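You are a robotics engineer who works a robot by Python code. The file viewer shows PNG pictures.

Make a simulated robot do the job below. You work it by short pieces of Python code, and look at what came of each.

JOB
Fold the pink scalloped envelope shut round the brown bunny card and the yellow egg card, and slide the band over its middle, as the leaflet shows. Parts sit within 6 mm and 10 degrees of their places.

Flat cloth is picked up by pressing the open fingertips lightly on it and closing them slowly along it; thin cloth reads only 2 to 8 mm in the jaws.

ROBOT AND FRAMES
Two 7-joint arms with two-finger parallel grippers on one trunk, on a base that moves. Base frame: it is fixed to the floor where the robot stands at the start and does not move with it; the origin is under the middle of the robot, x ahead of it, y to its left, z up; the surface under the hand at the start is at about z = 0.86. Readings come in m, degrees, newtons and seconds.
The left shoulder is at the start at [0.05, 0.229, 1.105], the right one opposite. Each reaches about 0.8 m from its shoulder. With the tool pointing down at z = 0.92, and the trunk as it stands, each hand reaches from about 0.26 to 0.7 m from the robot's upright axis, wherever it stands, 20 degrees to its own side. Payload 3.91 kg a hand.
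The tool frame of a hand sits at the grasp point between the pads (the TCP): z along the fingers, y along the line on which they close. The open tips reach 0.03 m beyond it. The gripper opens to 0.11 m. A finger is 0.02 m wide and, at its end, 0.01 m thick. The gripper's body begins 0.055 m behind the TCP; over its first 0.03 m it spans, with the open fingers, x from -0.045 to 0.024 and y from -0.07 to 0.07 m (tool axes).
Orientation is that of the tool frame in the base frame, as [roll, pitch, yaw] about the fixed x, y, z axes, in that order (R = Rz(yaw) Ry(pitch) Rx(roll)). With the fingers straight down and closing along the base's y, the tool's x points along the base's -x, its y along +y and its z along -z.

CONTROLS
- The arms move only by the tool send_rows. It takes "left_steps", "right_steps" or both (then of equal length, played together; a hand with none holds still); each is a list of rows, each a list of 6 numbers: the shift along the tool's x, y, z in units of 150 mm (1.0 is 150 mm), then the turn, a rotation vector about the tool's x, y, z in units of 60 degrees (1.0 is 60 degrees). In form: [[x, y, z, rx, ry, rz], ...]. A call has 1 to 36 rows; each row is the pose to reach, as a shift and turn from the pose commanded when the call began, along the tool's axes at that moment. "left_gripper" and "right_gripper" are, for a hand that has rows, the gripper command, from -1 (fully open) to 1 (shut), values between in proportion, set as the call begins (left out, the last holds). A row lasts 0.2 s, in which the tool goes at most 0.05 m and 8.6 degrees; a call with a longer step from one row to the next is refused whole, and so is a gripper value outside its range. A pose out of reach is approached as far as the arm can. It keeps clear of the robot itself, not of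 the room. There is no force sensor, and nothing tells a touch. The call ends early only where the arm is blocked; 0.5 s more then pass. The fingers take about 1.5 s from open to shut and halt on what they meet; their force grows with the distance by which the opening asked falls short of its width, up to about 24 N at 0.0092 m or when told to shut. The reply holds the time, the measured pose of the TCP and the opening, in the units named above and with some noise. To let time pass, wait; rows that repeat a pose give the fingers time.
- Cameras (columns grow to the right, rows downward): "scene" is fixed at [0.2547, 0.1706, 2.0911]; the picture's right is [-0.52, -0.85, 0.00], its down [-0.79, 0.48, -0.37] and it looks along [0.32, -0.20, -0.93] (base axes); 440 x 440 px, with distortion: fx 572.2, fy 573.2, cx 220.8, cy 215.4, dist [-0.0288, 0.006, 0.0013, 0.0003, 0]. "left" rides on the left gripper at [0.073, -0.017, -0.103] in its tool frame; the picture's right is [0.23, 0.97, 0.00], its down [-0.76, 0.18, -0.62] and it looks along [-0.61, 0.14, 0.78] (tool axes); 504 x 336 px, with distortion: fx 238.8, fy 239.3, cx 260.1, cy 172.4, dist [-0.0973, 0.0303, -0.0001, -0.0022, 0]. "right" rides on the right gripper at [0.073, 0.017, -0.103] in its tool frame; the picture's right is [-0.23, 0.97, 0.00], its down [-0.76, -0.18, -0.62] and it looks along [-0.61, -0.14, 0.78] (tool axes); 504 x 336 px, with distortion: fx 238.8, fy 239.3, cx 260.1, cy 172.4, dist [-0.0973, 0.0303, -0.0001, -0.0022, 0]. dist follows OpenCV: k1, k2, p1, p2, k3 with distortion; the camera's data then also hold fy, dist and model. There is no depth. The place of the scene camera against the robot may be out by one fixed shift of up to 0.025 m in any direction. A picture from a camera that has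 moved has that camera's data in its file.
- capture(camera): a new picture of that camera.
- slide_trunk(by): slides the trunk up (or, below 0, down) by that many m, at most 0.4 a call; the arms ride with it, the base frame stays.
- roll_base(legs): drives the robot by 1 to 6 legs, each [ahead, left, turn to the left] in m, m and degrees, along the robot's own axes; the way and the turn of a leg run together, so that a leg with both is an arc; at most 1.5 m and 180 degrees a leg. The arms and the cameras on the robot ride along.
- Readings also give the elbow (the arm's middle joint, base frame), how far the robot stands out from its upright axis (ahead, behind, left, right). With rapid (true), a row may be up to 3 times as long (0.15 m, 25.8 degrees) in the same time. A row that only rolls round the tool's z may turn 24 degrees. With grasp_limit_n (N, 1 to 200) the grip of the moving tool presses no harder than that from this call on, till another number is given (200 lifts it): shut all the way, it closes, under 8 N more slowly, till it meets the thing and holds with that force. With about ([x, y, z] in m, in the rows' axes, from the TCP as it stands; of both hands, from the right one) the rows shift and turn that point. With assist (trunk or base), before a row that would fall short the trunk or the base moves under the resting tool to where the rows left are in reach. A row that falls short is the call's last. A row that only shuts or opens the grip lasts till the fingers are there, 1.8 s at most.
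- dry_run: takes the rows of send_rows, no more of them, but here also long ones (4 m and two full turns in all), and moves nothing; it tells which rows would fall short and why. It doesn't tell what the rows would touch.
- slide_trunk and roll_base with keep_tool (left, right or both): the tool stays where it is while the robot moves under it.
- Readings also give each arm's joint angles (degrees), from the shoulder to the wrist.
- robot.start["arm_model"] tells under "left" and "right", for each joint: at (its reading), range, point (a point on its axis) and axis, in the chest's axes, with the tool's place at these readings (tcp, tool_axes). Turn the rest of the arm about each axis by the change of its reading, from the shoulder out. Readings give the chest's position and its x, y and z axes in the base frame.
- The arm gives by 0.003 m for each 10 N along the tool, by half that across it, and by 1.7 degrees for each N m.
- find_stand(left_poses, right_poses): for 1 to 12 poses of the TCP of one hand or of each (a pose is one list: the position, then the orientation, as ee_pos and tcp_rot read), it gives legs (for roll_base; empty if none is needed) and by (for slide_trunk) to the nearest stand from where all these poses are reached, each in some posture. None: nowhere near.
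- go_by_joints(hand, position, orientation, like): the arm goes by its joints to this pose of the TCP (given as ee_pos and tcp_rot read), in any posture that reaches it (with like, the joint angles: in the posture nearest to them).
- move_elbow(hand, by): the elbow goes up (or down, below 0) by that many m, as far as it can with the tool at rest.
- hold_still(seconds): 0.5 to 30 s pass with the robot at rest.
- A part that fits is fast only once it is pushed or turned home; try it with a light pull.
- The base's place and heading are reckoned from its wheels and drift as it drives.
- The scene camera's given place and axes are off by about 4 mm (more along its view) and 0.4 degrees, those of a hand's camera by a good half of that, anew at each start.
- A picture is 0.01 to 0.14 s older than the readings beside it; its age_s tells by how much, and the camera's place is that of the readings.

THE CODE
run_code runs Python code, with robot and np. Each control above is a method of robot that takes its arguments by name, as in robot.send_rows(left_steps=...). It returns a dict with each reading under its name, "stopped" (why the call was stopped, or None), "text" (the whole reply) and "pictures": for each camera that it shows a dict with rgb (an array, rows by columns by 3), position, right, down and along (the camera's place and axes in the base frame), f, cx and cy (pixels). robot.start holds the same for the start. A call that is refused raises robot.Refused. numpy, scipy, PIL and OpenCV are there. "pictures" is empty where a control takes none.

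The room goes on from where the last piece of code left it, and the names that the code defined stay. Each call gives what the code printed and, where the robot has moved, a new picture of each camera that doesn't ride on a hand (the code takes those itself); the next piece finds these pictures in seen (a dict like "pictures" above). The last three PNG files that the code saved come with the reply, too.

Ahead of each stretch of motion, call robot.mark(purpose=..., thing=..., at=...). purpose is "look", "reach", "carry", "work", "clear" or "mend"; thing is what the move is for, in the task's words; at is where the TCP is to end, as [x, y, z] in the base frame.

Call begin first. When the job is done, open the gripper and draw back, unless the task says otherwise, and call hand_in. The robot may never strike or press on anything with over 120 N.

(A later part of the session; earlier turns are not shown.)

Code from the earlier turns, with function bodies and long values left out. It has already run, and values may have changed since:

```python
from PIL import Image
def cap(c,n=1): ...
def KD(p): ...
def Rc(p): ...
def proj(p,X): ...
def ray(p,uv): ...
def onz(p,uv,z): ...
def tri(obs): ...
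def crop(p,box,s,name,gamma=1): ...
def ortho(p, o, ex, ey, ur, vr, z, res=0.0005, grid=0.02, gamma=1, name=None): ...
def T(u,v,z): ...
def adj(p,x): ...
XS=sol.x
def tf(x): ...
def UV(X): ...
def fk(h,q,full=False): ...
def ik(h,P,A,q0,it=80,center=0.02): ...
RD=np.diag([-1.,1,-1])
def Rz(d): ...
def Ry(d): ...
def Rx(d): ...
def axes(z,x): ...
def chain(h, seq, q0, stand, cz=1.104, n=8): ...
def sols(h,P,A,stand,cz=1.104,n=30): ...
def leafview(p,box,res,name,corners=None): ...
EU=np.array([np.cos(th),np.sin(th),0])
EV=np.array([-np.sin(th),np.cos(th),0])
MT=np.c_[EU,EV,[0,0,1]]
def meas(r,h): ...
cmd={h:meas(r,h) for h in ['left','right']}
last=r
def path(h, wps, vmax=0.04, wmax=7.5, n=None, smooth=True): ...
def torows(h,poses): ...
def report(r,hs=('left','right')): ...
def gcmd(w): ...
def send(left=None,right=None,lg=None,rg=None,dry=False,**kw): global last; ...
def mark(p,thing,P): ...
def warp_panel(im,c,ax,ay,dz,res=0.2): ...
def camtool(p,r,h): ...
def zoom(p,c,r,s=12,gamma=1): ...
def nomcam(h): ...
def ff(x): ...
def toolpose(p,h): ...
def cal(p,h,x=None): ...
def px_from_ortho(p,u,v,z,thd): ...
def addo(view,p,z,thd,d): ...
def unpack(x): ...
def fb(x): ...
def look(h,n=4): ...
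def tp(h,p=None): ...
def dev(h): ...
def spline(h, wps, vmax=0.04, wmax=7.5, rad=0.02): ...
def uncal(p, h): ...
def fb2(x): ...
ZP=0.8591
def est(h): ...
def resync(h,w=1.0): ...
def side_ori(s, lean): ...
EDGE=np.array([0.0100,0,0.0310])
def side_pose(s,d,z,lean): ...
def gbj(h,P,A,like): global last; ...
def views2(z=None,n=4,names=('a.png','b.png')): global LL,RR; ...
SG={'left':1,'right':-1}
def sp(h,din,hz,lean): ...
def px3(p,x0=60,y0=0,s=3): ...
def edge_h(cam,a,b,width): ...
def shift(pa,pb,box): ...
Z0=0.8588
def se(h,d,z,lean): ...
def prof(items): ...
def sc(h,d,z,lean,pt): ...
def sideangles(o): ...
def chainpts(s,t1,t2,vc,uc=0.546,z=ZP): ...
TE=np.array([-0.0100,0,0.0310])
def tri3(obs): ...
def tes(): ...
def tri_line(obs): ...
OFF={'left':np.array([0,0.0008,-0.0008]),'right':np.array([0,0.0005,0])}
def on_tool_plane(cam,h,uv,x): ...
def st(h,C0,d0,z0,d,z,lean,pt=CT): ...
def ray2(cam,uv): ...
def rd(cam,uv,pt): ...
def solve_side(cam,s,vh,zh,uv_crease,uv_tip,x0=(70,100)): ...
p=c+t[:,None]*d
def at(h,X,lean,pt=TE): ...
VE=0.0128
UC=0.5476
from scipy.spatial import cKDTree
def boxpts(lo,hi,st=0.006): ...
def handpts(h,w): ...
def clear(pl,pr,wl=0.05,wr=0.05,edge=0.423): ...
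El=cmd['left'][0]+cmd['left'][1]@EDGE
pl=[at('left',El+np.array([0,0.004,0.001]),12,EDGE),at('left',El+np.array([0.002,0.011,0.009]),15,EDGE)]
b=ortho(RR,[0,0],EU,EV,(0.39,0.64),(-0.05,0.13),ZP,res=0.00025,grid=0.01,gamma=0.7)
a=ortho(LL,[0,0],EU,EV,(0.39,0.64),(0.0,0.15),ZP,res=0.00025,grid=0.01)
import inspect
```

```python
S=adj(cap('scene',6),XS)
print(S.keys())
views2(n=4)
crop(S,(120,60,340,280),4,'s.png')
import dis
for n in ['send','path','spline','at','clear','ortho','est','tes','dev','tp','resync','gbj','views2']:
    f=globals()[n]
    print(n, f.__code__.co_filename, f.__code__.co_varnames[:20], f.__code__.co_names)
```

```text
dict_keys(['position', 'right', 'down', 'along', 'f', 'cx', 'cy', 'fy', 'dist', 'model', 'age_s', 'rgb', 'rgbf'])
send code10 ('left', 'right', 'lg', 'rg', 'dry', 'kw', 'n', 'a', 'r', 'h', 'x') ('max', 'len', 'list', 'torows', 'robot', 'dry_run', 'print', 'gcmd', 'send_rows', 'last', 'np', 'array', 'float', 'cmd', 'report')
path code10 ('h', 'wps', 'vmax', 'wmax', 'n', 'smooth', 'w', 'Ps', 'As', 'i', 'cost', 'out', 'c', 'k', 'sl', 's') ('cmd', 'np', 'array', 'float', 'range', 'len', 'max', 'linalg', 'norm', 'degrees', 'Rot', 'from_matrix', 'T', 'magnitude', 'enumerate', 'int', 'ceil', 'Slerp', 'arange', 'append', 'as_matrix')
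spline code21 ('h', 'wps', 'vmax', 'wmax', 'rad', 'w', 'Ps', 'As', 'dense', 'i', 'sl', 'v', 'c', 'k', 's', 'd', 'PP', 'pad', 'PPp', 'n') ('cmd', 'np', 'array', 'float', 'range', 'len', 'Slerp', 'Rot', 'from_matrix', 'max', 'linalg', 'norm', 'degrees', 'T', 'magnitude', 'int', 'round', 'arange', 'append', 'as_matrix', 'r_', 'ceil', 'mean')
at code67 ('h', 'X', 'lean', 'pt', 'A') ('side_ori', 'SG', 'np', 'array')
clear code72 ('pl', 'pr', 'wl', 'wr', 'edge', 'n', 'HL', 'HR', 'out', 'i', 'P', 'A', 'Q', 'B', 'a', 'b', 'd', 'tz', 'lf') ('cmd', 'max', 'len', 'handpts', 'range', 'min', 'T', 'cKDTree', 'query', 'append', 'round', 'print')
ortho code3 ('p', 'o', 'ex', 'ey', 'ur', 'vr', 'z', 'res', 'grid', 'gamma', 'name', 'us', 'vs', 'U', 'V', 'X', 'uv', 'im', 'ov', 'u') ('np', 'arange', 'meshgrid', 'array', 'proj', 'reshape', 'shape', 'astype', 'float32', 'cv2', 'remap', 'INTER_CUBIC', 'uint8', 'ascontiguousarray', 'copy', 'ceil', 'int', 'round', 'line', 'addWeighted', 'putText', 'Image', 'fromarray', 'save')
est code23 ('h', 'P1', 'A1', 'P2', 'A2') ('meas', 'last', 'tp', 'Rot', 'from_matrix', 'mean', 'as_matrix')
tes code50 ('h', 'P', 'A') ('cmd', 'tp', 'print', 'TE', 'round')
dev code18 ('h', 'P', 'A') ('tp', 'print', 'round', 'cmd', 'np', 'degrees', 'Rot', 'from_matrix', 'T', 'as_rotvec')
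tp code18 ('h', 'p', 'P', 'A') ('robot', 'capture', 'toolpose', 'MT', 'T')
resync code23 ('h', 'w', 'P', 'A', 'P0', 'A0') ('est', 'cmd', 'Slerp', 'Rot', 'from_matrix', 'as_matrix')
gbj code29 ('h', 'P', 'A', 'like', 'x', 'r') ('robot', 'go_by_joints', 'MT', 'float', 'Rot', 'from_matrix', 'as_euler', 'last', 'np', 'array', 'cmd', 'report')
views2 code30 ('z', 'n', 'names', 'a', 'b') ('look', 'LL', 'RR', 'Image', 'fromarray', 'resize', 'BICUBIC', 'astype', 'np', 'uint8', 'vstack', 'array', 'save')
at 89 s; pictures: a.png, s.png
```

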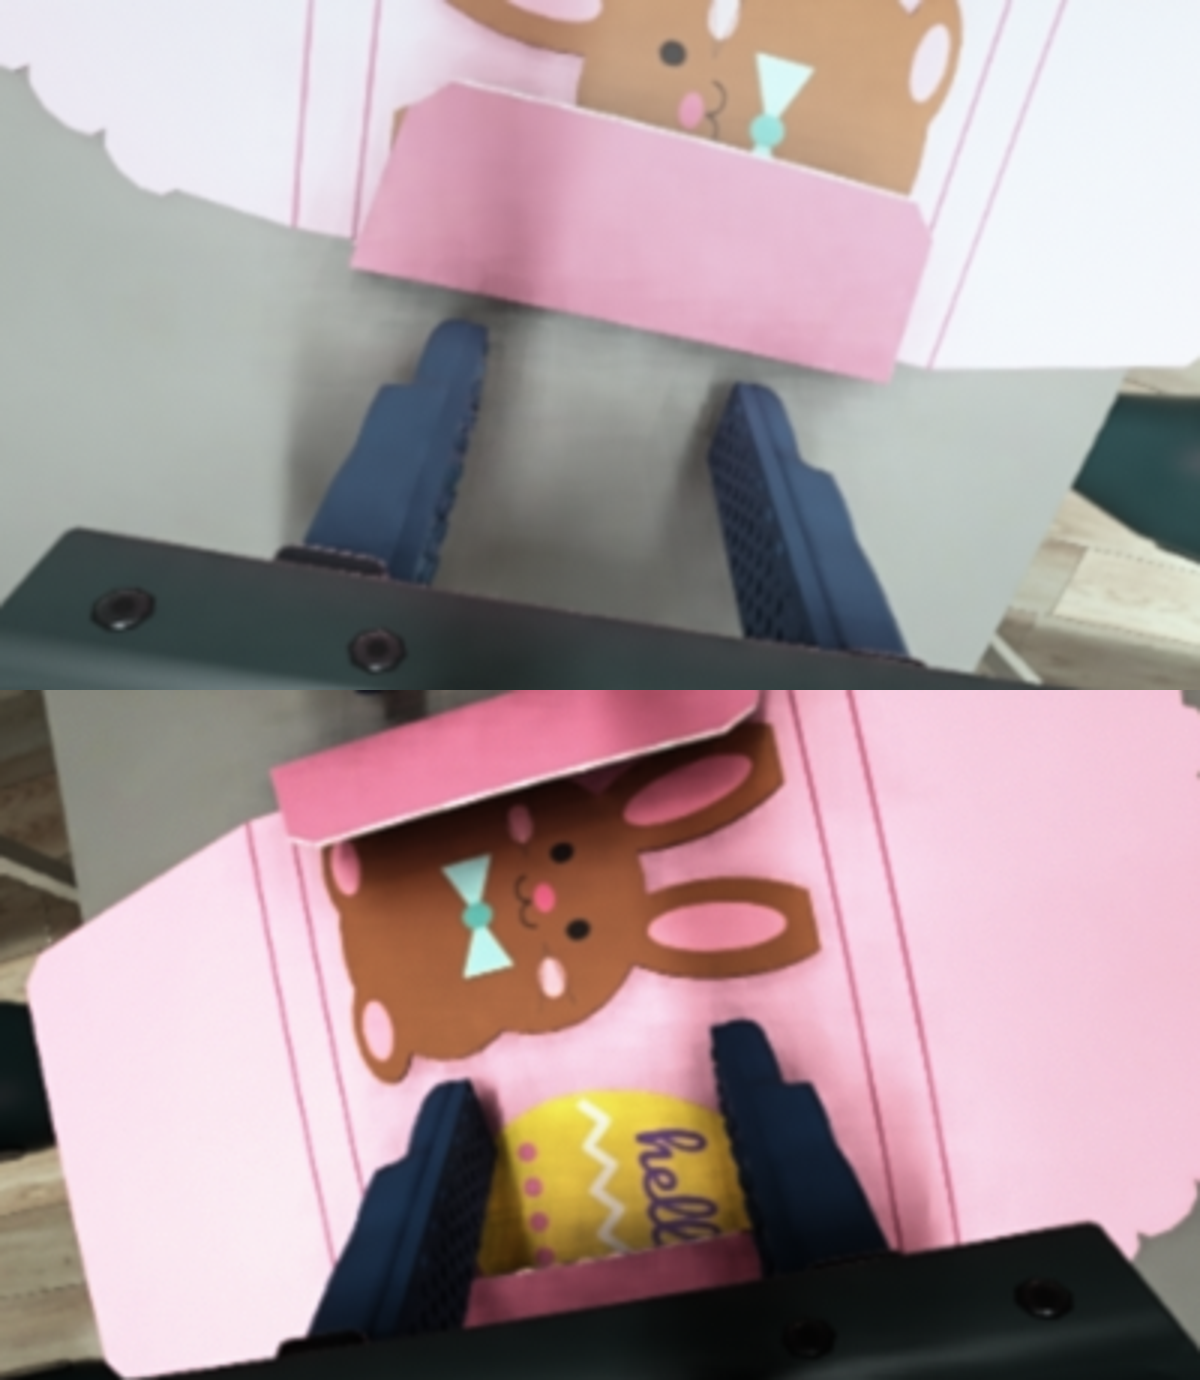

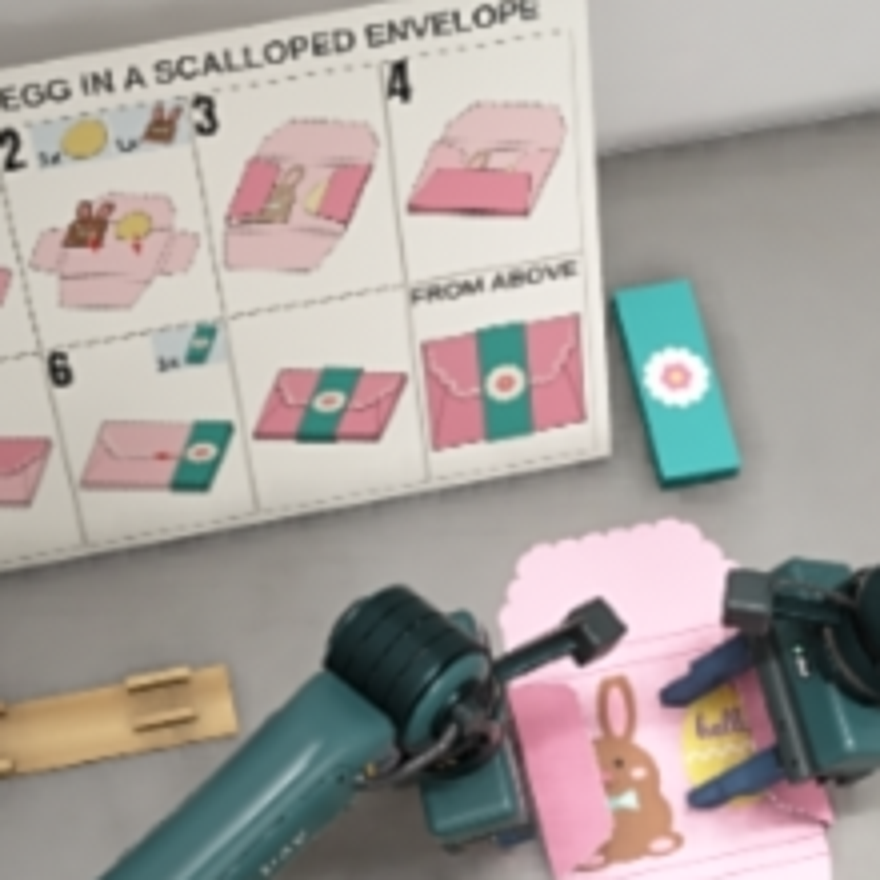

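```python
crop(S,(0,0,440,440),2.5,'s.png')
print(last.keys())
for k in last:
    if k not in('text','pictures'): print(k,last[k])
import inspect
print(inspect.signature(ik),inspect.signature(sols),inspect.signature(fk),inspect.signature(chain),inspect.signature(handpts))
print(robot.start['arm_model']['left'])
```

```text
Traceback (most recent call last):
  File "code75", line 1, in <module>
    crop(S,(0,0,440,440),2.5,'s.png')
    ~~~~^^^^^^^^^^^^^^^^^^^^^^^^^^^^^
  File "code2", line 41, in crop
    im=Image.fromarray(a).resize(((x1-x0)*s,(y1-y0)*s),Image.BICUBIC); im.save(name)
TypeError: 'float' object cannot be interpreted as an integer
at 89 s; pictures: none, as the robot has not moved
```

```python
crop(S,(0,0,440,440),3,'s.png')
print(last.keys())
for k in last:
    if k not in('text','pictures'): print(k,last[k])
import inspect
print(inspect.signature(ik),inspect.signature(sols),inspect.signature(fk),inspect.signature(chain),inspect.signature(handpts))
print(robot.start['arm_model']['left'])
```

```text
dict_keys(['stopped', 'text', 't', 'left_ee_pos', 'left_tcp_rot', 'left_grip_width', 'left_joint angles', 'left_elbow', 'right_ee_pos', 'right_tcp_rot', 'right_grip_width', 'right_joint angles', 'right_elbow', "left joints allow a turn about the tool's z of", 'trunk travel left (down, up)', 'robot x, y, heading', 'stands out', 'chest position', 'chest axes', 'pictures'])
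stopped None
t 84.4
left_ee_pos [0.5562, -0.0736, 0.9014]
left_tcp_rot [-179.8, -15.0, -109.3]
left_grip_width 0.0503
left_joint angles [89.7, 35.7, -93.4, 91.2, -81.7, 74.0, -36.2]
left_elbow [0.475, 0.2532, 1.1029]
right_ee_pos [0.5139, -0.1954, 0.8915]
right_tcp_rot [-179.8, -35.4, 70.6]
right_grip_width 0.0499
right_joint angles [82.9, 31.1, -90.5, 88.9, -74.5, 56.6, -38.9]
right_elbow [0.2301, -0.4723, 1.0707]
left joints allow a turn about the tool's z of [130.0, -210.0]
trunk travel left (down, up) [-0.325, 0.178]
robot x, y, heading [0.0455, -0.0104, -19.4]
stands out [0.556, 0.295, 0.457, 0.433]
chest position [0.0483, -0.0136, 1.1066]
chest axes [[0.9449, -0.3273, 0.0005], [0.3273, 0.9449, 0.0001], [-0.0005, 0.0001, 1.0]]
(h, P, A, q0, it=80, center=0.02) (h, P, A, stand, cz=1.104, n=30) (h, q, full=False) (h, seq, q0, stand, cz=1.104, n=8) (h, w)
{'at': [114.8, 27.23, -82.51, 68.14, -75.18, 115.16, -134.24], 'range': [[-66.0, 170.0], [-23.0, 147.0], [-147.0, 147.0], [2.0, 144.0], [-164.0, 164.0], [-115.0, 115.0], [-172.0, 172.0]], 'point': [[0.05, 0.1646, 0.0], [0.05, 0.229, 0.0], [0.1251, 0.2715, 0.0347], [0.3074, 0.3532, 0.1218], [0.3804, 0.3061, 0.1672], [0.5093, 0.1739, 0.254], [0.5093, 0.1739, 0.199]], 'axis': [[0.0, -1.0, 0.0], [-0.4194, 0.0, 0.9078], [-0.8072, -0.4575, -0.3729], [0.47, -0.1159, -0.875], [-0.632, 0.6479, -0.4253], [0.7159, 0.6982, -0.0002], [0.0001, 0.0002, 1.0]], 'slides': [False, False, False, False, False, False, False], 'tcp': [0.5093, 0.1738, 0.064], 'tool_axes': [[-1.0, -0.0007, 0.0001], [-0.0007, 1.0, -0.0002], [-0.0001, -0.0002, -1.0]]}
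at 89 s; pictures: s.png
```

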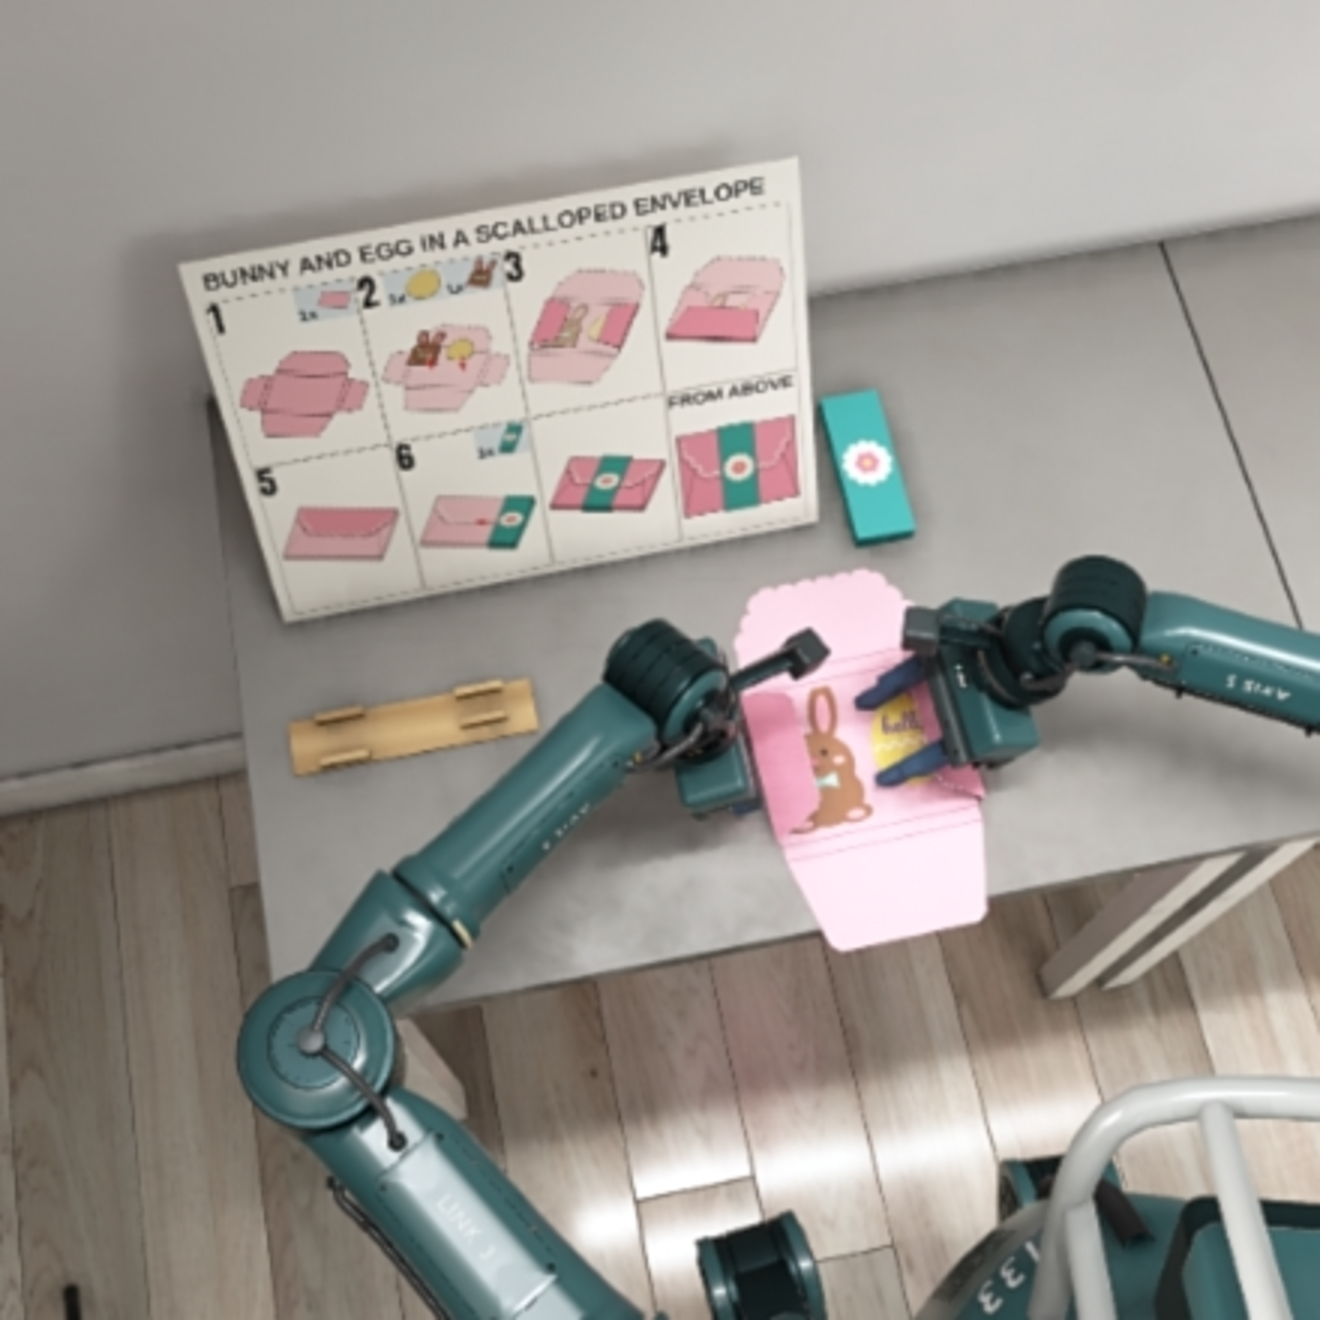

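```python
im=ortho(RR,[0,0],EU,EV,(0.39,0.71),(-0.09,0.11),0.8596,res=0.00028,grid=0.01,name='a.png')
im=ortho(S,[0,0],EU,EV,(0.37,0.86),(-0.14,0.16),0.8596,res=0.0005,grid=0.02,name='b.png')
print(handpts('left',0.05).shape, handpts('left',0.05).min(0),handpts('left',0.05).max(0))
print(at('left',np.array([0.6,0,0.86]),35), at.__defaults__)
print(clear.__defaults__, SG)
```

```text
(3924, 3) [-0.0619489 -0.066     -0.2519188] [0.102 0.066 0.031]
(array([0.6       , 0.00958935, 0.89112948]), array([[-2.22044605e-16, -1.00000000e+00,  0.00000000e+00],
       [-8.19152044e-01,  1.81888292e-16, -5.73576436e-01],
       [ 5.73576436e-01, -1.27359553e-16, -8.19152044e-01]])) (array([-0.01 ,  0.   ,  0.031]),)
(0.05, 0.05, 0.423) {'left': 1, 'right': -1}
at 89 s; pictures: a.png, b.png
```

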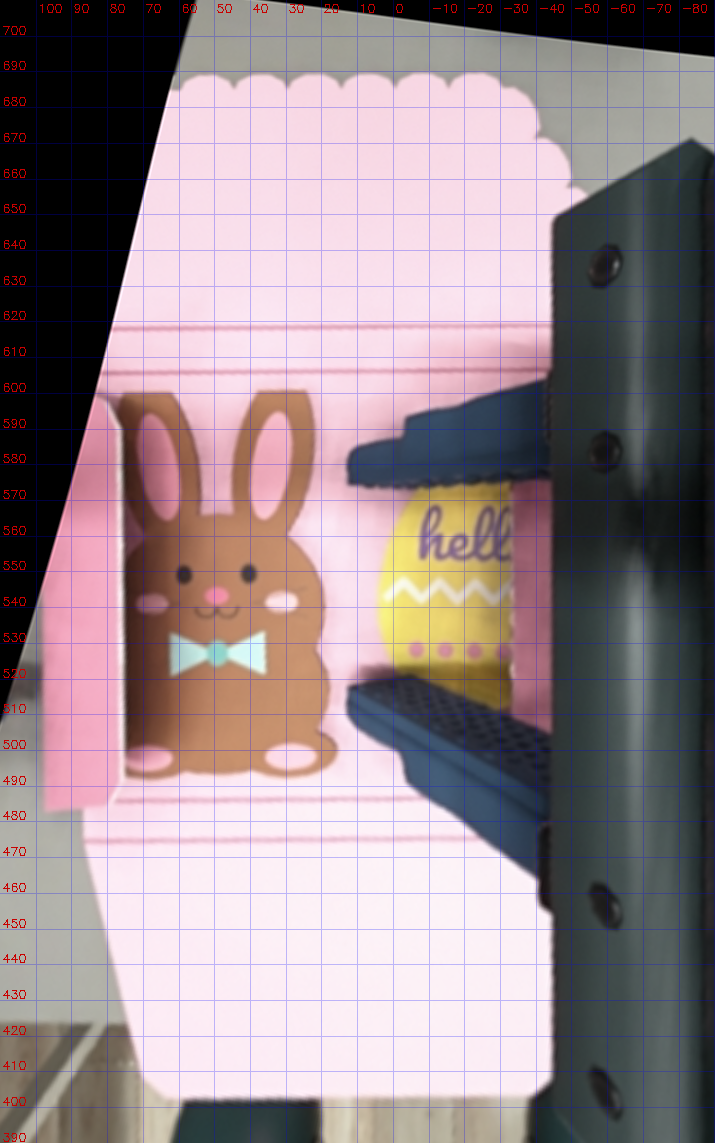

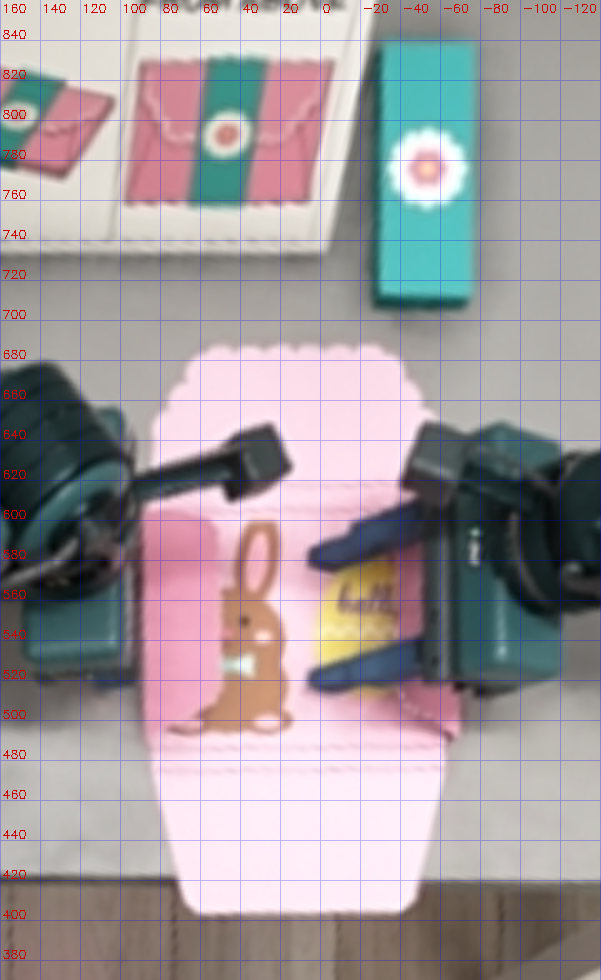

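```python
UB=0.4866; GB=0.0113; LB=0.0728; ZH=Z0+0.0006
def rp(u,z,l,v=0.008,pt=TE):
    A=Ry(-l)@RD
    return np.array([u,v,z])-A@pt, A
def flap_pose(t1,T_,s,l):
    t1r,Tr,lr=np.radians([t1,T_,l])
    r=GB*np.cos(t1r)+LB*np.cos(Tr)-s*np.sin(lr); z=GB*np.sin(t1r)+LB*np.sin(Tr)-s*np.cos(lr)
    return UB-r, ZH+z, l
keys=[(0,0,.0165,35),(8,15,.014,31),(13,25,.011,18),(17,34,.009,4),(19,44,.009,-8),(19,56,.011,-14),(19,68,.0135,-15),(19,80,.016,-15),(19,92,.0185,-15),(19,105,.021,-15)]
F1=[flap_pose(*k) for k in keys]
def close_pose(t1,d,l,t2=90):
    t1r,Tr=np.radians([t1,t1+t2])
    r=GB*np.cos(t1r)+d*np.cos(Tr); z=GB*np.sin(t1r)+d*np.sin(Tr)
    n=np.array([np.sin(Tr),-np.cos(Tr)])*0.0006
    return UB-r-n[0], ZH+z+n[1], l
F2=[close_pose(t1,0.052,l) for t1,l in [(28,-11),(40,-5),(52,0),(64,4),(76,4),(86,0)]]
for f in F1+F2: print(np.round([f[0]*1000,(f[1]-Z0)*1000,f[2]],1))
P0,A0=cmd['right']
wr=[(P0+[0,0.003,0.048],A0),(rp(0.392,Z0+0.035,35)),(rp(0.393,Z0-0.013,35)),rp(*F1[0])]
pr=spline('right',wr,vmax=0.035,rad=0.015)
Pl,Al=cmd['left']
anc=at('left',np.array([0.620,0.006,Z0+0.0008-0.0020]),35)
wl=[(Pl+[0.005,0.004,0.045],Al),(anc[0]+[0,0.012,0.05],anc[1]),(anc[0]+[0,0,0.008],anc[1],0.02),(anc[0],anc[1],0.006)]
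pl=spline('left',wl,vmax=0.025,rad=0.015)
print(len(pr),len(pl))
pl=[cmd['left']]*max(0,len(pr)-len(pl))+pl
clear(pl,pr,0.07,0.05)
send(left=pl,right=pr,dry=True)
clear([anc],[rp(*f) for f in F1+F2],0.07,0.05)
```

```text
[412.  -12.9  35. ]
[412.3   9.   31. ]
[413.   23.4  18. ]
[416.1  35.6   4. ]
[422.3  45.9  -8. ]
[432.5  54.  -14. ]
[445.2  58.7 -15. ]
[459.1  60.5 -15. ]
[473.7  59.2 -15. ]
[489.3  54.3 -15. ]
[500.5  52.1 -11. ]
[510.9  48.1  -5. ]
[520.3  42.    0. ]
[528.1  34.1   4. ]
[534.2  24.7   4. ]
[537.6  16.1   0. ]
18 10
hands,tableL,tableR,leaflet [(32, 10, 34, 126), (27, 10, 44, 126), (18, 10, 40, 126), (32, 10, 37, 126), (28, 10, 34, 126), (28, 10, 31, 126), (39, 10, 30, 126), (48, 10, 28, 126), (58, 35, 27, 136), (65, 53, 25, 140), (66, 53, 26, 129), (69, 51, 28, 116), (94, 50, 35, 103), (130, 49, 999, 90), (158, 37, 999, 79), (168, 18, 999, 70), (174, 5, 999, 63), (158, -1, 999, 60)]
18 rows: every row is in reach
hands,tableL,tableR,leaflet [(158, -1, 999, 60), (152, -1, 999, 60), (134, -1, 999, 60), (109, -1, 123, 60), (83, -1, 50, 60), (63, -1, 54, 60), (50, -1, 59, 60), (37, -1, 60, 60), (22, -1, 59, 60), (6, -1, 54, 60), (2, -1, 52, 60), (1, -1, 48, 60), (2, -1, 42, 60), (3, -1, 33, 60), (2, -1, 23, 60), (1, -1, 16, 60)]
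at 91 s; pictures: scene
```

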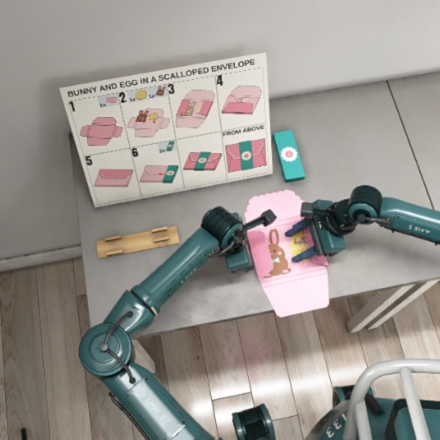

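```python
from scipy.spatial import cKDTree
def closest(pl_,pr_,wl,wr):
    HL=handpts('left',wl); HR=handpts('right',wr)
    a=pl_[0]+HL@pl_[1].T; b=pr_[0]+HR@pr_[1].T
    d,i=cKDTree(a).query(b); j=d.argmin()
    return round(d[j]*1000), np.round(HL[i[j]]*1000), np.round(HR[j]*1000)
for lean,uc,w,vr,wr_ in [(35,0.620,0.07,0.008,0.05),(45,0.620,0.07,-0.003,0.04),(48,0.630,0.09,-0.003,0.04),(45,0.630,0.09,0.003,0.04),(50,0.630,0.09,0.003,0.04)]:
    anc=at('left',np.array([uc,0.006,Z0+0.0008-0.0020]),lean)
    print(lean,uc,w,vr)
    for f in (F1+F2)[8:]:
        print('   ',closest(anc,rp(*f,v=vr),w,wr_))
```

```text
35 0.62 0.07 0.008
    (22, array([  24.,   66., -115.]), array([-45.,  54., -67.]))
    (6, array([  24.,   66., -115.]), array([-45.,  54., -67.]))
    (2, array([  18.,   66., -115.]), array([-45.,  60., -61.]))
    (1, array([  24.,   66., -115.]), array([-45.,  54., -61.]))
    (2, array([  24.,   66., -103.]), array([-45.,  48., -55.]))
    (3, array([  18.,   66., -115.]), array([-45.,  60., -67.]))
    (2, array([  24.,   60., -115.]), array([-45.,  54., -79.]))
    (1, array([  24.,   48., -115.]), array([-45.,  54., -91.]))
45 0.62 0.07 -0.003
    (32, array([  24.,   66., -103.]), array([-45.,  66., -55.]))
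    (19, array([  24.,   66., -103.]), array([-45.,  66., -55.]))
    (19, array([  24.,   66., -103.]), array([-45.,  66., -55.]))
    (19, array([  24.,   66., -103.]), array([-45.,  66., -55.]))
    (17, array([  24.,   66., -103.]), array([-45.,  66., -55.]))
    (13, array([ 24.,  66., -97.]), array([-39.,  66., -55.]))
    (7, array([ 24.,  66., -91.]), array([-33.,  66., -55.]))
    (3, array([ 24.,  48., -85.]), array([-45.,  66., -55.]))
48 0.63 0.09 -0.003
    (43, array([  24.,   67., -103.]), array([-45.,  66., -55.]))
    (30, array([ 24.,  67., -97.]), array([-45.,  66., -55.]))
    (28, array([ 24.,  67., -97.]), array([-45.,  66., -55.]))
    (28, array([ 24.,  67., -97.]), array([-45.,  66., -55.]))
    (25, array([ 24.,  67., -97.]), array([-45.,  66., -55.]))
    (21, array([ 24.,  67., -97.]), array([-45.,  66., -55.]))
    (13, array([ 24.,  67., -85.]), array([-45.,  66., -55.]))
    (5, array([ 24.,  67., -79.]), array([-33.,  66., -55.]))
45 0.63 0.09 0.003
    (37, array([  24.,   67., -109.]), array([-45.,  66., -55.]))
    (22, array([  24.,   67., -103.]), array([-45.,  66., -55.]))
    (19, array([  24.,   67., -109.]), array([-45.,  66., -55.]))
    (18, array([  24.,   67., -109.]), array([-45.,  66., -55.]))
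    (15, array([  24.,   67., -103.]), array([-45.,  66., -55.]))
    (11, array([  24.,   67., -103.]), array([-45.,  66., -55.]))
    (3, array([ 24.,  67., -97.]), array([-45.,  66., -55.]))
    (2, array([ 24.,  67., -91.]), array([-33.,  66., -61.]))
50 0.63 0.09 0.003
    (44, array([  24.,   67., -103.]), array([-45.,  66., -55.]))
    (30, array([  24.,   67., -103.]), array([-45.,  66., -55.]))
    (28, array([  24.,   67., -103.]), array([-45.,  66., -55.]))
    (28, array([  24.,   67., -103.]), array([-45.,  66., -55.]))
    (26, array([  24.,   67., -103.]), array([-45.,  66., -55.]))
    (21, array([ 24.,  67., -97.]), array([-45.,  66., -55.]))
    (13, array([ 24.,  67., -91.]), array([-45.,  66., -55.]))
    (5, array([ 24.,  67., -85.]), array([-33.,  66., -55.]))
at 91 s; pictures: none, as the robot has not moved
```

```python
VR=-0.002
F2=[close_pose(t1,0.052,l) for t1,l in [(28,-11),(40,-4),(52,3),(63,8),(72,10),(80,8)]]
anc=at('left',np.array([0.626,0.007,Z0+0.0008-0.0017]),50)
for f in (F1+F2)[8:]:
    print('   ',closest(anc,rp(*f,v=VR),0.08,0.04))
P0,A0=cmd['right']
wr=[(P0+[0,0.003,0.030],A0,0.02),(P0+[-0.02,0.004,0.058],A0),(rp(0.400,Z0+0.060,35,VR)),(rp(0.391,Z0+0.01,35,VR)),(rp(0.393,Z0-0.014,35,VR),)[0]+(0.015,),rp(*F1[0],v=VR)+(0.012,)]
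pr=spline('right',wr,vmax=0.035,rad=0.012)
Pl,Al=cmd['left']
wl=[(Pl+[0.005,0.006,0.045],Al),(anc[0]+[0,0.012,0.052],anc[1]),(anc[0]+[0,0,0.010],anc[1],0.02),(anc[0],anc[1],0.006)]
pl=spline('left',wl,vmax=0.025,rad=0.012)
print(len(pr),len(pl))
pl=[cmd['left']]*max(0,len(pr)-len(pl)-3)+pl
clear(pl,pr,0.08,0.04)
for P,A in pr: print(np.round((P+A@TE-[0,0,Z0])*1000),end=' ')
print()
for P,A in pl: print(np.round((P+A@TE-[0,0,Z0])*1000),end=' ')
send(left=pl,right=pr,dry=True)
```

```text
(44, array([ 24.,  66., -97.]), array([-45.,  66., -55.]))
    (32, array([ 24.,  66., -97.]), array([-45.,  66., -55.]))
    (31, array([ 24.,  66., -97.]), array([-45.,  66., -55.]))
    (32, array([ 24.,  66., -97.]), array([-45.,  66., -55.]))
    (31, array([ 24.,  66., -97.]), array([-45.,  66., -55.]))
    (28, array([ 24.,  66., -91.]), array([-45.,  66., -55.]))
    (23, array([ 24.,  66., -91.]), array([-45.,  66., -55.]))
    (15, array([ 24.,  66., -85.]), array([-45.,  66., -55.]))
22 11
hands,tableL,tableR,leaflet [(29, 10, 19, 122), (33, 10, 42, 122), (36, 10, 56, 122), (34, 10, 53, 122), (36, 10, 51, 122), (29, 10, 49, 122), (33, 10, 47, 122), (44, 10, 47, 122), (61, 33, 46, 131), (67, 52, 46, 136), (73, 53, 45, 126), (80, 52, 46, 113), (87, 51, 49, 100), (108, 51, 53, 88), (136, 47, 59, 76), (152, 31, 999, 67), (161, 14, 999, 58), (171, 4, 999, 54), (176, -1, 999, 51), (176, -1, 999, 51), (170, -1, 999, 51), (158, -1, 999, 51)]
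[550.  -1.  19.] [541.   0.  42.] [525.   0.  57.] [516.  -1.  56.] [507.  -3.  55.] [498.  -4.  54.] [489.  -5.  54.] [481.  -6.  54.] [472.  -6.  54.] [464.  -7.  54.] [455.  -7.  55.] [447.  -7.  55.] [438.  -7.  56.] [430.  -6.  57.] [421.  -5.  58.] [412.  -4.  59.] [403.  -2.  59.] [396.  -2.  36.] [392.  -2.   7.] [393.  -2.  -9.] [400.  -2. -14.] [412.  -2. -13.] 
[551. 116.  10.] [551. 116.  10.] [551. 116.  10.] [551. 116.  10.] [551. 116.  10.] [551. 116.  10.] [551. 116.  10.] [551. 116.  10.] [553. 119.  33.] [558. 119.  52.] [570. 101.  53.] [584.  80.  52.] [599.  59.  51.] [613.  38.  51.] [625.  20.  48.] [626.  13.  31.] [626.   9.  14.] [626.   7.   5.] [626.   7.  -1.] 22 rows: every row is in reach
at 94 s; pictures: scene
```

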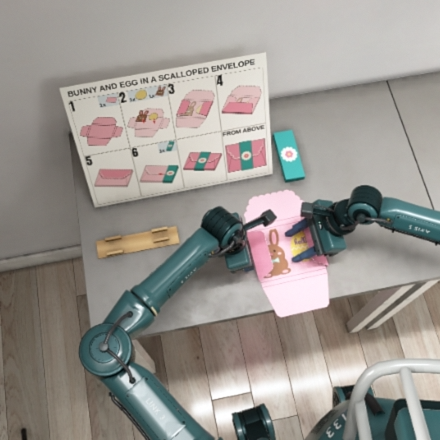

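```python
mark('reach','bottom flap of the pink scalloped envelope',pr[-1][0])
send(left=pl,right=pr,lg=0.08)
views2(n=3)
dev('left');dev('right');tes()
```

```text
left uvz [627.   23.9 886.7] d [ 1.  -0.4  1.2] drot [-0.1  -0.13 -0.05] w 0.08 q [ 74.  24. -79.  64. -61.  60. -65.]
right uvz [387.8  -3.4 864.2] d [ 1.8 -1.4 -1.3] drot [0.08 0.1  0.06] w 0.0497 q [ 105.    4. -118.  130. -124.   82.  -47.]
t 99.2 stopped None chest [0.0488, -0.0146, 1.1014]
left true [625.95  22.93 888.3 ] dev [-0.05 -1.39  2.81] rot [-0.13 -0.18 -0.14]
right true [385.97  -3.45 865.12] dev [-0.03 -1.45 -0.42] rot [0.03 0.01 0.06]
left TE [626.    5.6 860.8]
right TE [411.9  -3.4 845.5]
at 99 s; pictures: scene, a.png
```

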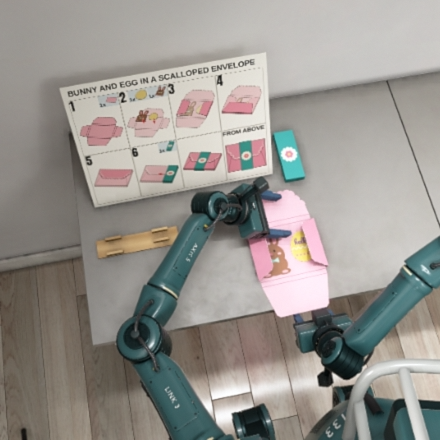

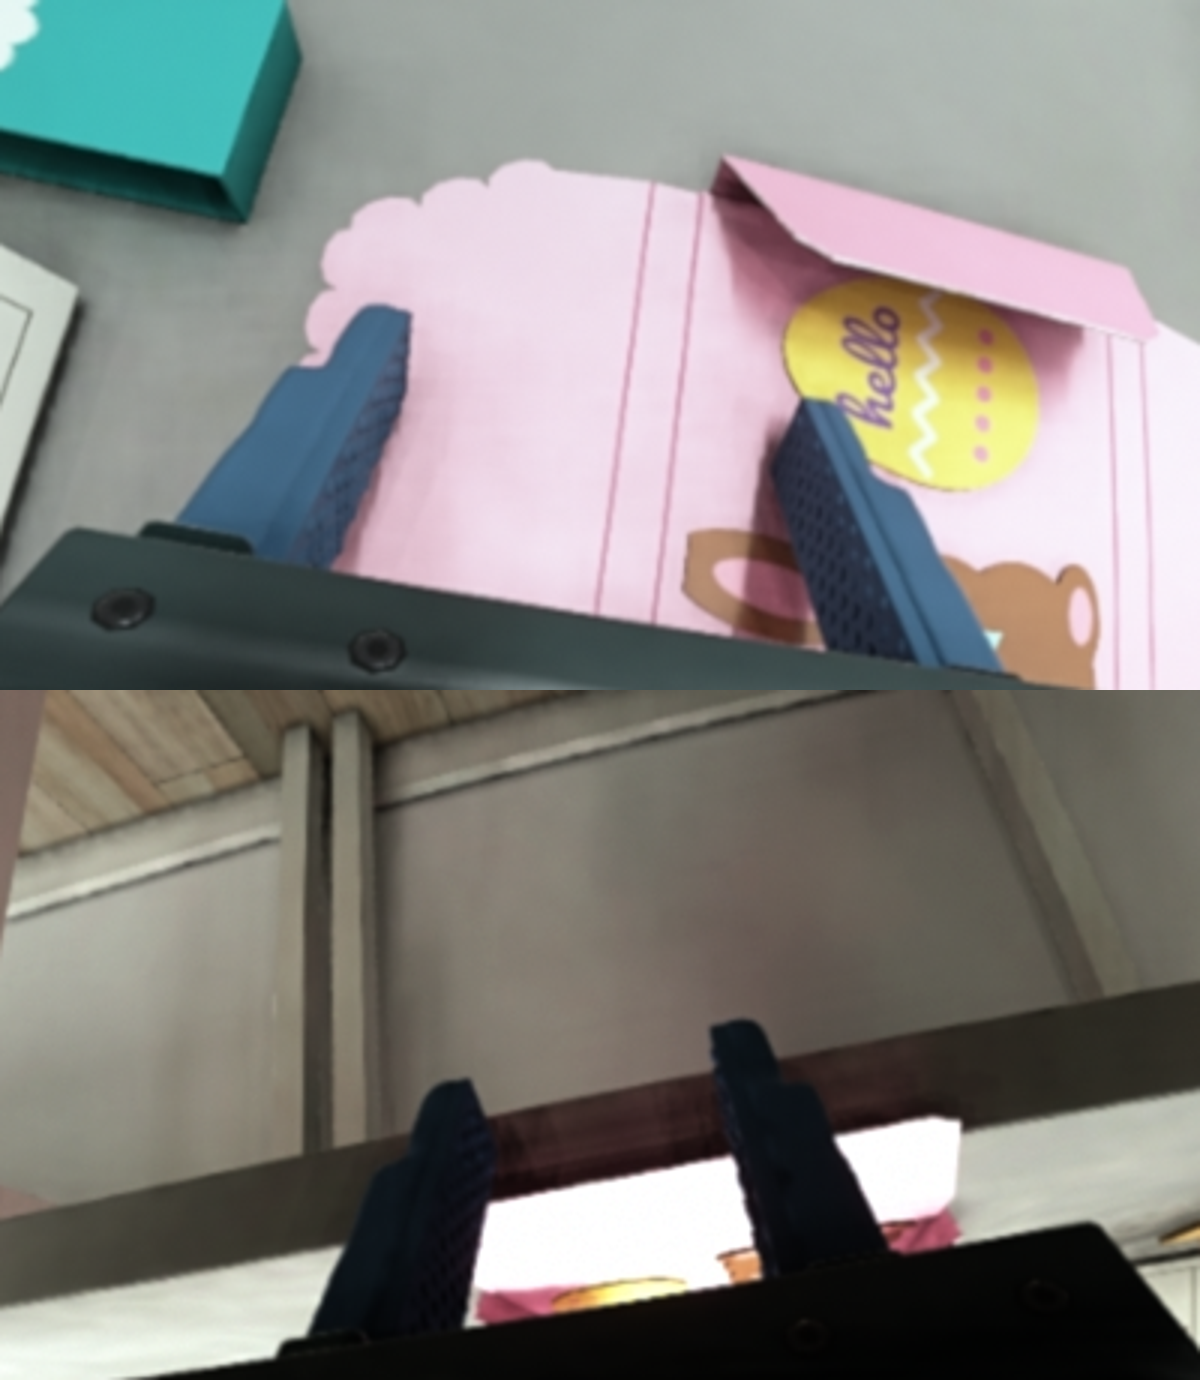

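```python
LBAND1=LL
w=[rp(*f,v=VR) for f in F1[1:]]
pr=spline('right',[x+(0.009,) for x in w],vmax=0.009,wmax=5.5,rad=0.004)
print(len(pr))
for P,A in pr: print(np.round((P+A@TE-[0,0,Z0])*1000), round(np.degrees(np.arctan2(A[0,2],-A[2,2]))),end=' ')
mark('work','bottom flap of the pink scalloped envelope',pr[-1][0])
send(right=pr,rg=0.04)
views2(n=2)
tes()
```

```text
19
[412.  -2.  -5.] 34 [412.  -2.   3.] 32 [413.  -2.  10.] 30 [413.  -2.  16.] 25 [413.  -2.  22.] 19 [414.  -2.  27.] 14 [415.  -2.  31.] 9 [416.  -2.  36.] 4 [419.  -2.  40.] -1 [422.  -2.  45.] -7 [426.  -2.  49.] -10 [432.  -2.  53.] -14 [439.  -2.  56.] -15 [447.  -2.  59.] -15 [456.  -2.  60.] -15 [464.  -2.  60.] -15 [473.  -2.  59.] -15 [481.  -2.  57.] -15 [489.  -2.  54.] -15 right uvz [487.4  -3.8 944.9] d [-0.3 -1.8 -0.7] drot [0.19 0.   0.05] w 0.04 q [  99.   12.  -99.   81.  -66.   90. -113.]
t 103.4 stopped None chest [0.048, -0.0147, 1.1073]
left TE [625.8   5.5 860. ]
right TE [488.9  -3.1 912.5]
at 103 s; pictures: scene, a.png
```

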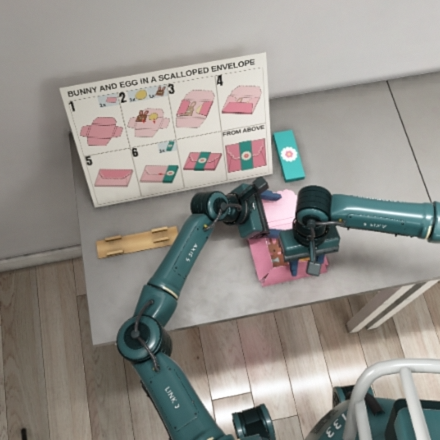

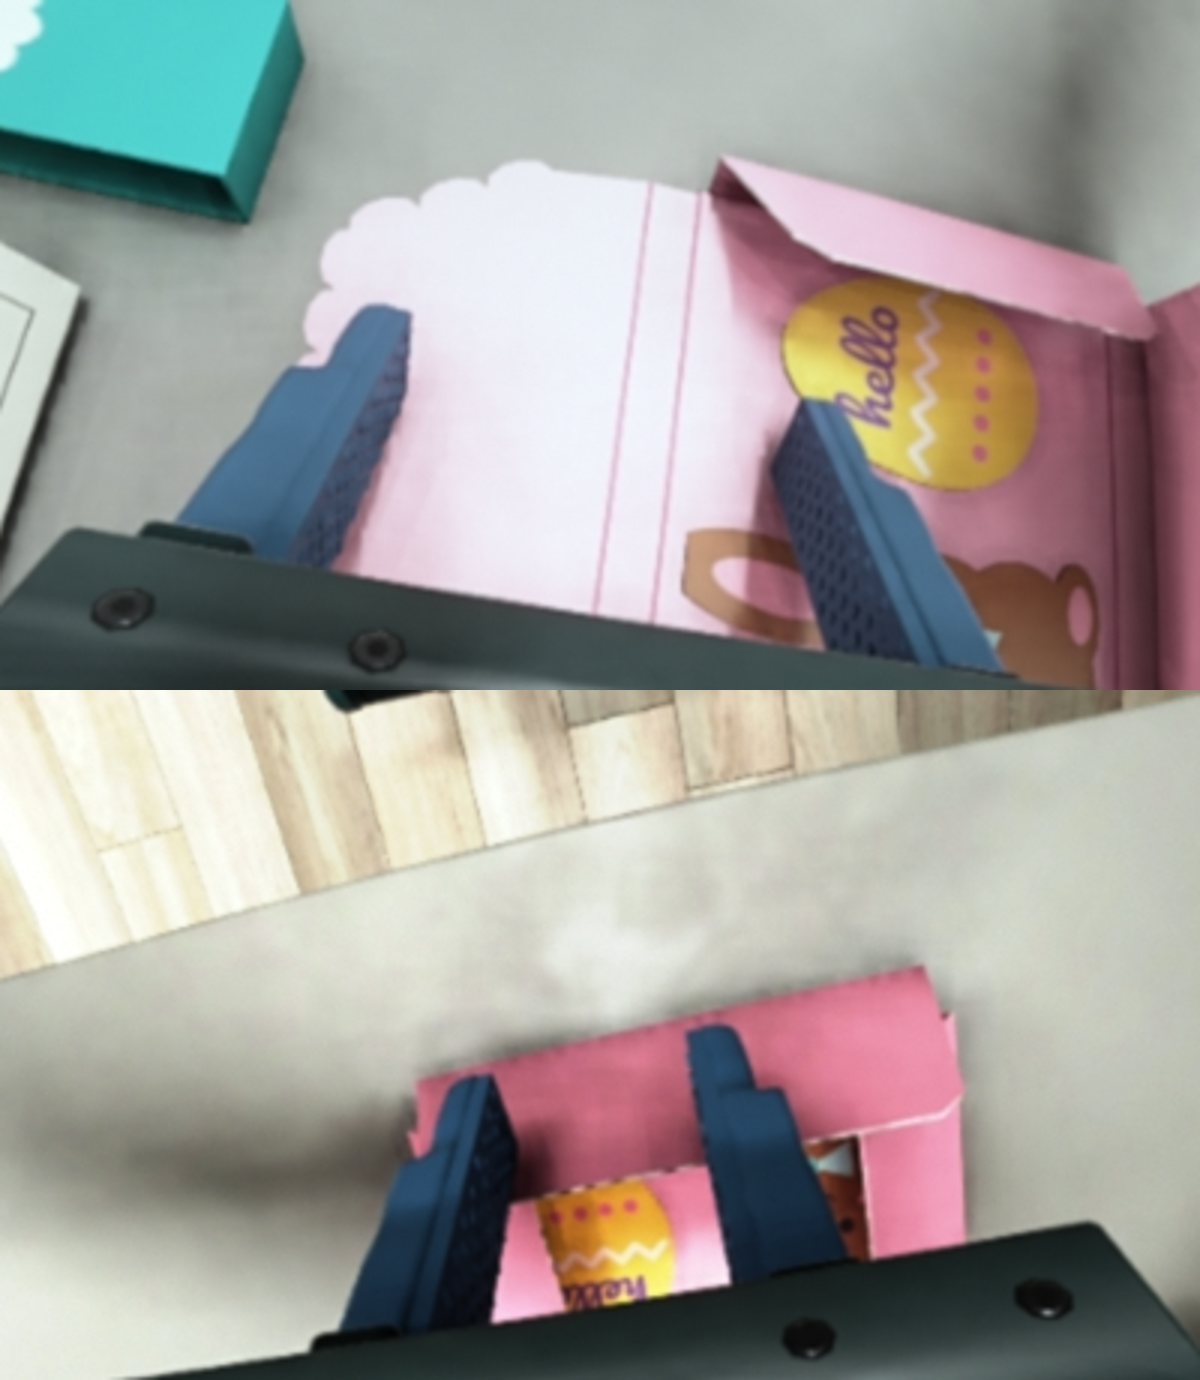

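```python
import inspect
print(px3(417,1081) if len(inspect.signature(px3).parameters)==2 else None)
```

```text
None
at 103 s; pictures: none, as the robot has not moved
```

```python
def rayT(cam,uv):
    d=ray(cam,uv)
    if isinstance(d,tuple): d=d[1]
    return MT.T@np.array(cam['position']), MT.T@np.array(d).ravel()
def pR(p): return px3((p[0],p[1]-690))
def pL(p): return px3(p)
def hit(cam,uv,ax,val):
    o,d=rayT(cam,uv); t=(val-o[ax])/d[ax]; return o+t*d
print(pR((417,1081)), rayT(RR,pR((417,1081))))
for z in (0,0.003,0.006,0.009,0.012):
    a=hit(RR,pR((417,1081)),2,Z0+z); b=hit(RR,pR((924,966)),2,Z0+z)
    print('outer z',z,np.round(a*1000,1),np.round(b*1000,1),round(np.linalg.norm(a-b)*1000,1))
for z in (0.066,0.07,0.074,0.078):
    a=hit(RR,pR((513,1203)),2,Z0+z); b=hit(RR,pR((945,1113)),2,Z0+z)
    print('tip z',z,np.round(a*1000,1),np.round(b*1000,1))
for z in (0.0008,0.003,0.006,0.009):
    print('L outer',z,[np.round(hit(LL,pL(p),2,Z0+z)*1000,1) for p in [(1148,350),(1159,680)]])
print('L inner',[np.round(hit(LL,pL(p),2,Z0+0.0008)*1000,1) for p in [(1107,345),(1113,680)]])
print('L top inner',[np.round(hit(LL,pL(p),2,Z0+0.0008)*1000,1) for p in [(701,196),(653,620)]])
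```

```text
[198.66666667 130.        ] (array([0.44281669, 0.01408392, 1.06513952]), array([ 0.16027285, -0.3408999 , -0.9263368 ]))
outer z 0 [478.5 -61.9 858.8] [476.3  86.6 858.8] 148.5
outer z 0.003 [478.  -60.7 861.8] [475.8  85.6 861.8] 146.3
outer z 0.006 [477.5 -59.6 864.8] [475.3  84.5 864.8] 144.2
outer z 0.009 [477.  -58.5 867.8] [474.8  83.5 867.8] 142.0
outer z 0.012 [476.4 -57.4 870.8] [474.3  82.4 870.8] 139.9
tip z 0.066 [497.1 -25.4 924.8] [495.2  66.  924.8]
tip z 0.07 [495.5 -24.3 928.8] [493.7  64.5 928.8]
tip z 0.074 [494.  -23.2 932.8] [492.2  63.  932.8]
tip z 0.078 [492.4 -22.  936.8] [490.7  61.5 936.8]
L outer 0.0008 [array([474.4, -51.8, 859.6]), array([474.4,  39.1, 859.6])]
L outer 0.003 [array([477. , -50.1, 861.8]), array([476.9,  39.4, 861.8])]
L outer 0.006 [array([480.4, -47.9, 864.8]), array([480.3,  39.7, 864.8])]
L outer 0.009 [array([483.8, -45.7, 867.8]), array([483.7,  40.1, 867.8])]
L inner [array([488.8, -49.6, 859.6]), array([488.9,  40.8, 859.6])]
L top inner [array([608.2, -60.7, 859.6]), array([607.1,  43.2, 859.6])]
at 103 s; pictures: none, as the robot has not moved
```

```python
UB=0.4876
F2=[close_pose(t1,0.0525,l) for t1,l in [(28,-11),(40,-4),(52,3),(63,8),(72,10),(80,8)]]
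pr=spline('right',[rp(*f,v=VR)+(0.009,) for f in F2[:3]],vmax=0.009,wmax=5.5,rad=0.004)
mark('work','bottom flap of the pink scalloped envelope',pr[-1][0])
send(right=pr)
views2(n=2)
tes()
```

```text
right uvz [508.8  -2.6 931.4] d [-1.2 -0.6 -0.1] drot [ 0.2  -0.1   0.11] w 0.04 q [ 104.   14. -104.   91.  -80.   79. -106.]
t 104.7 stopped None chest [0.0491, -0.0146, 1.1052]
left TE [625.7   5.4 860. ]
right TE [520.4  -3.1 900.5]
at 105 s; pictures: scene, a.png
```

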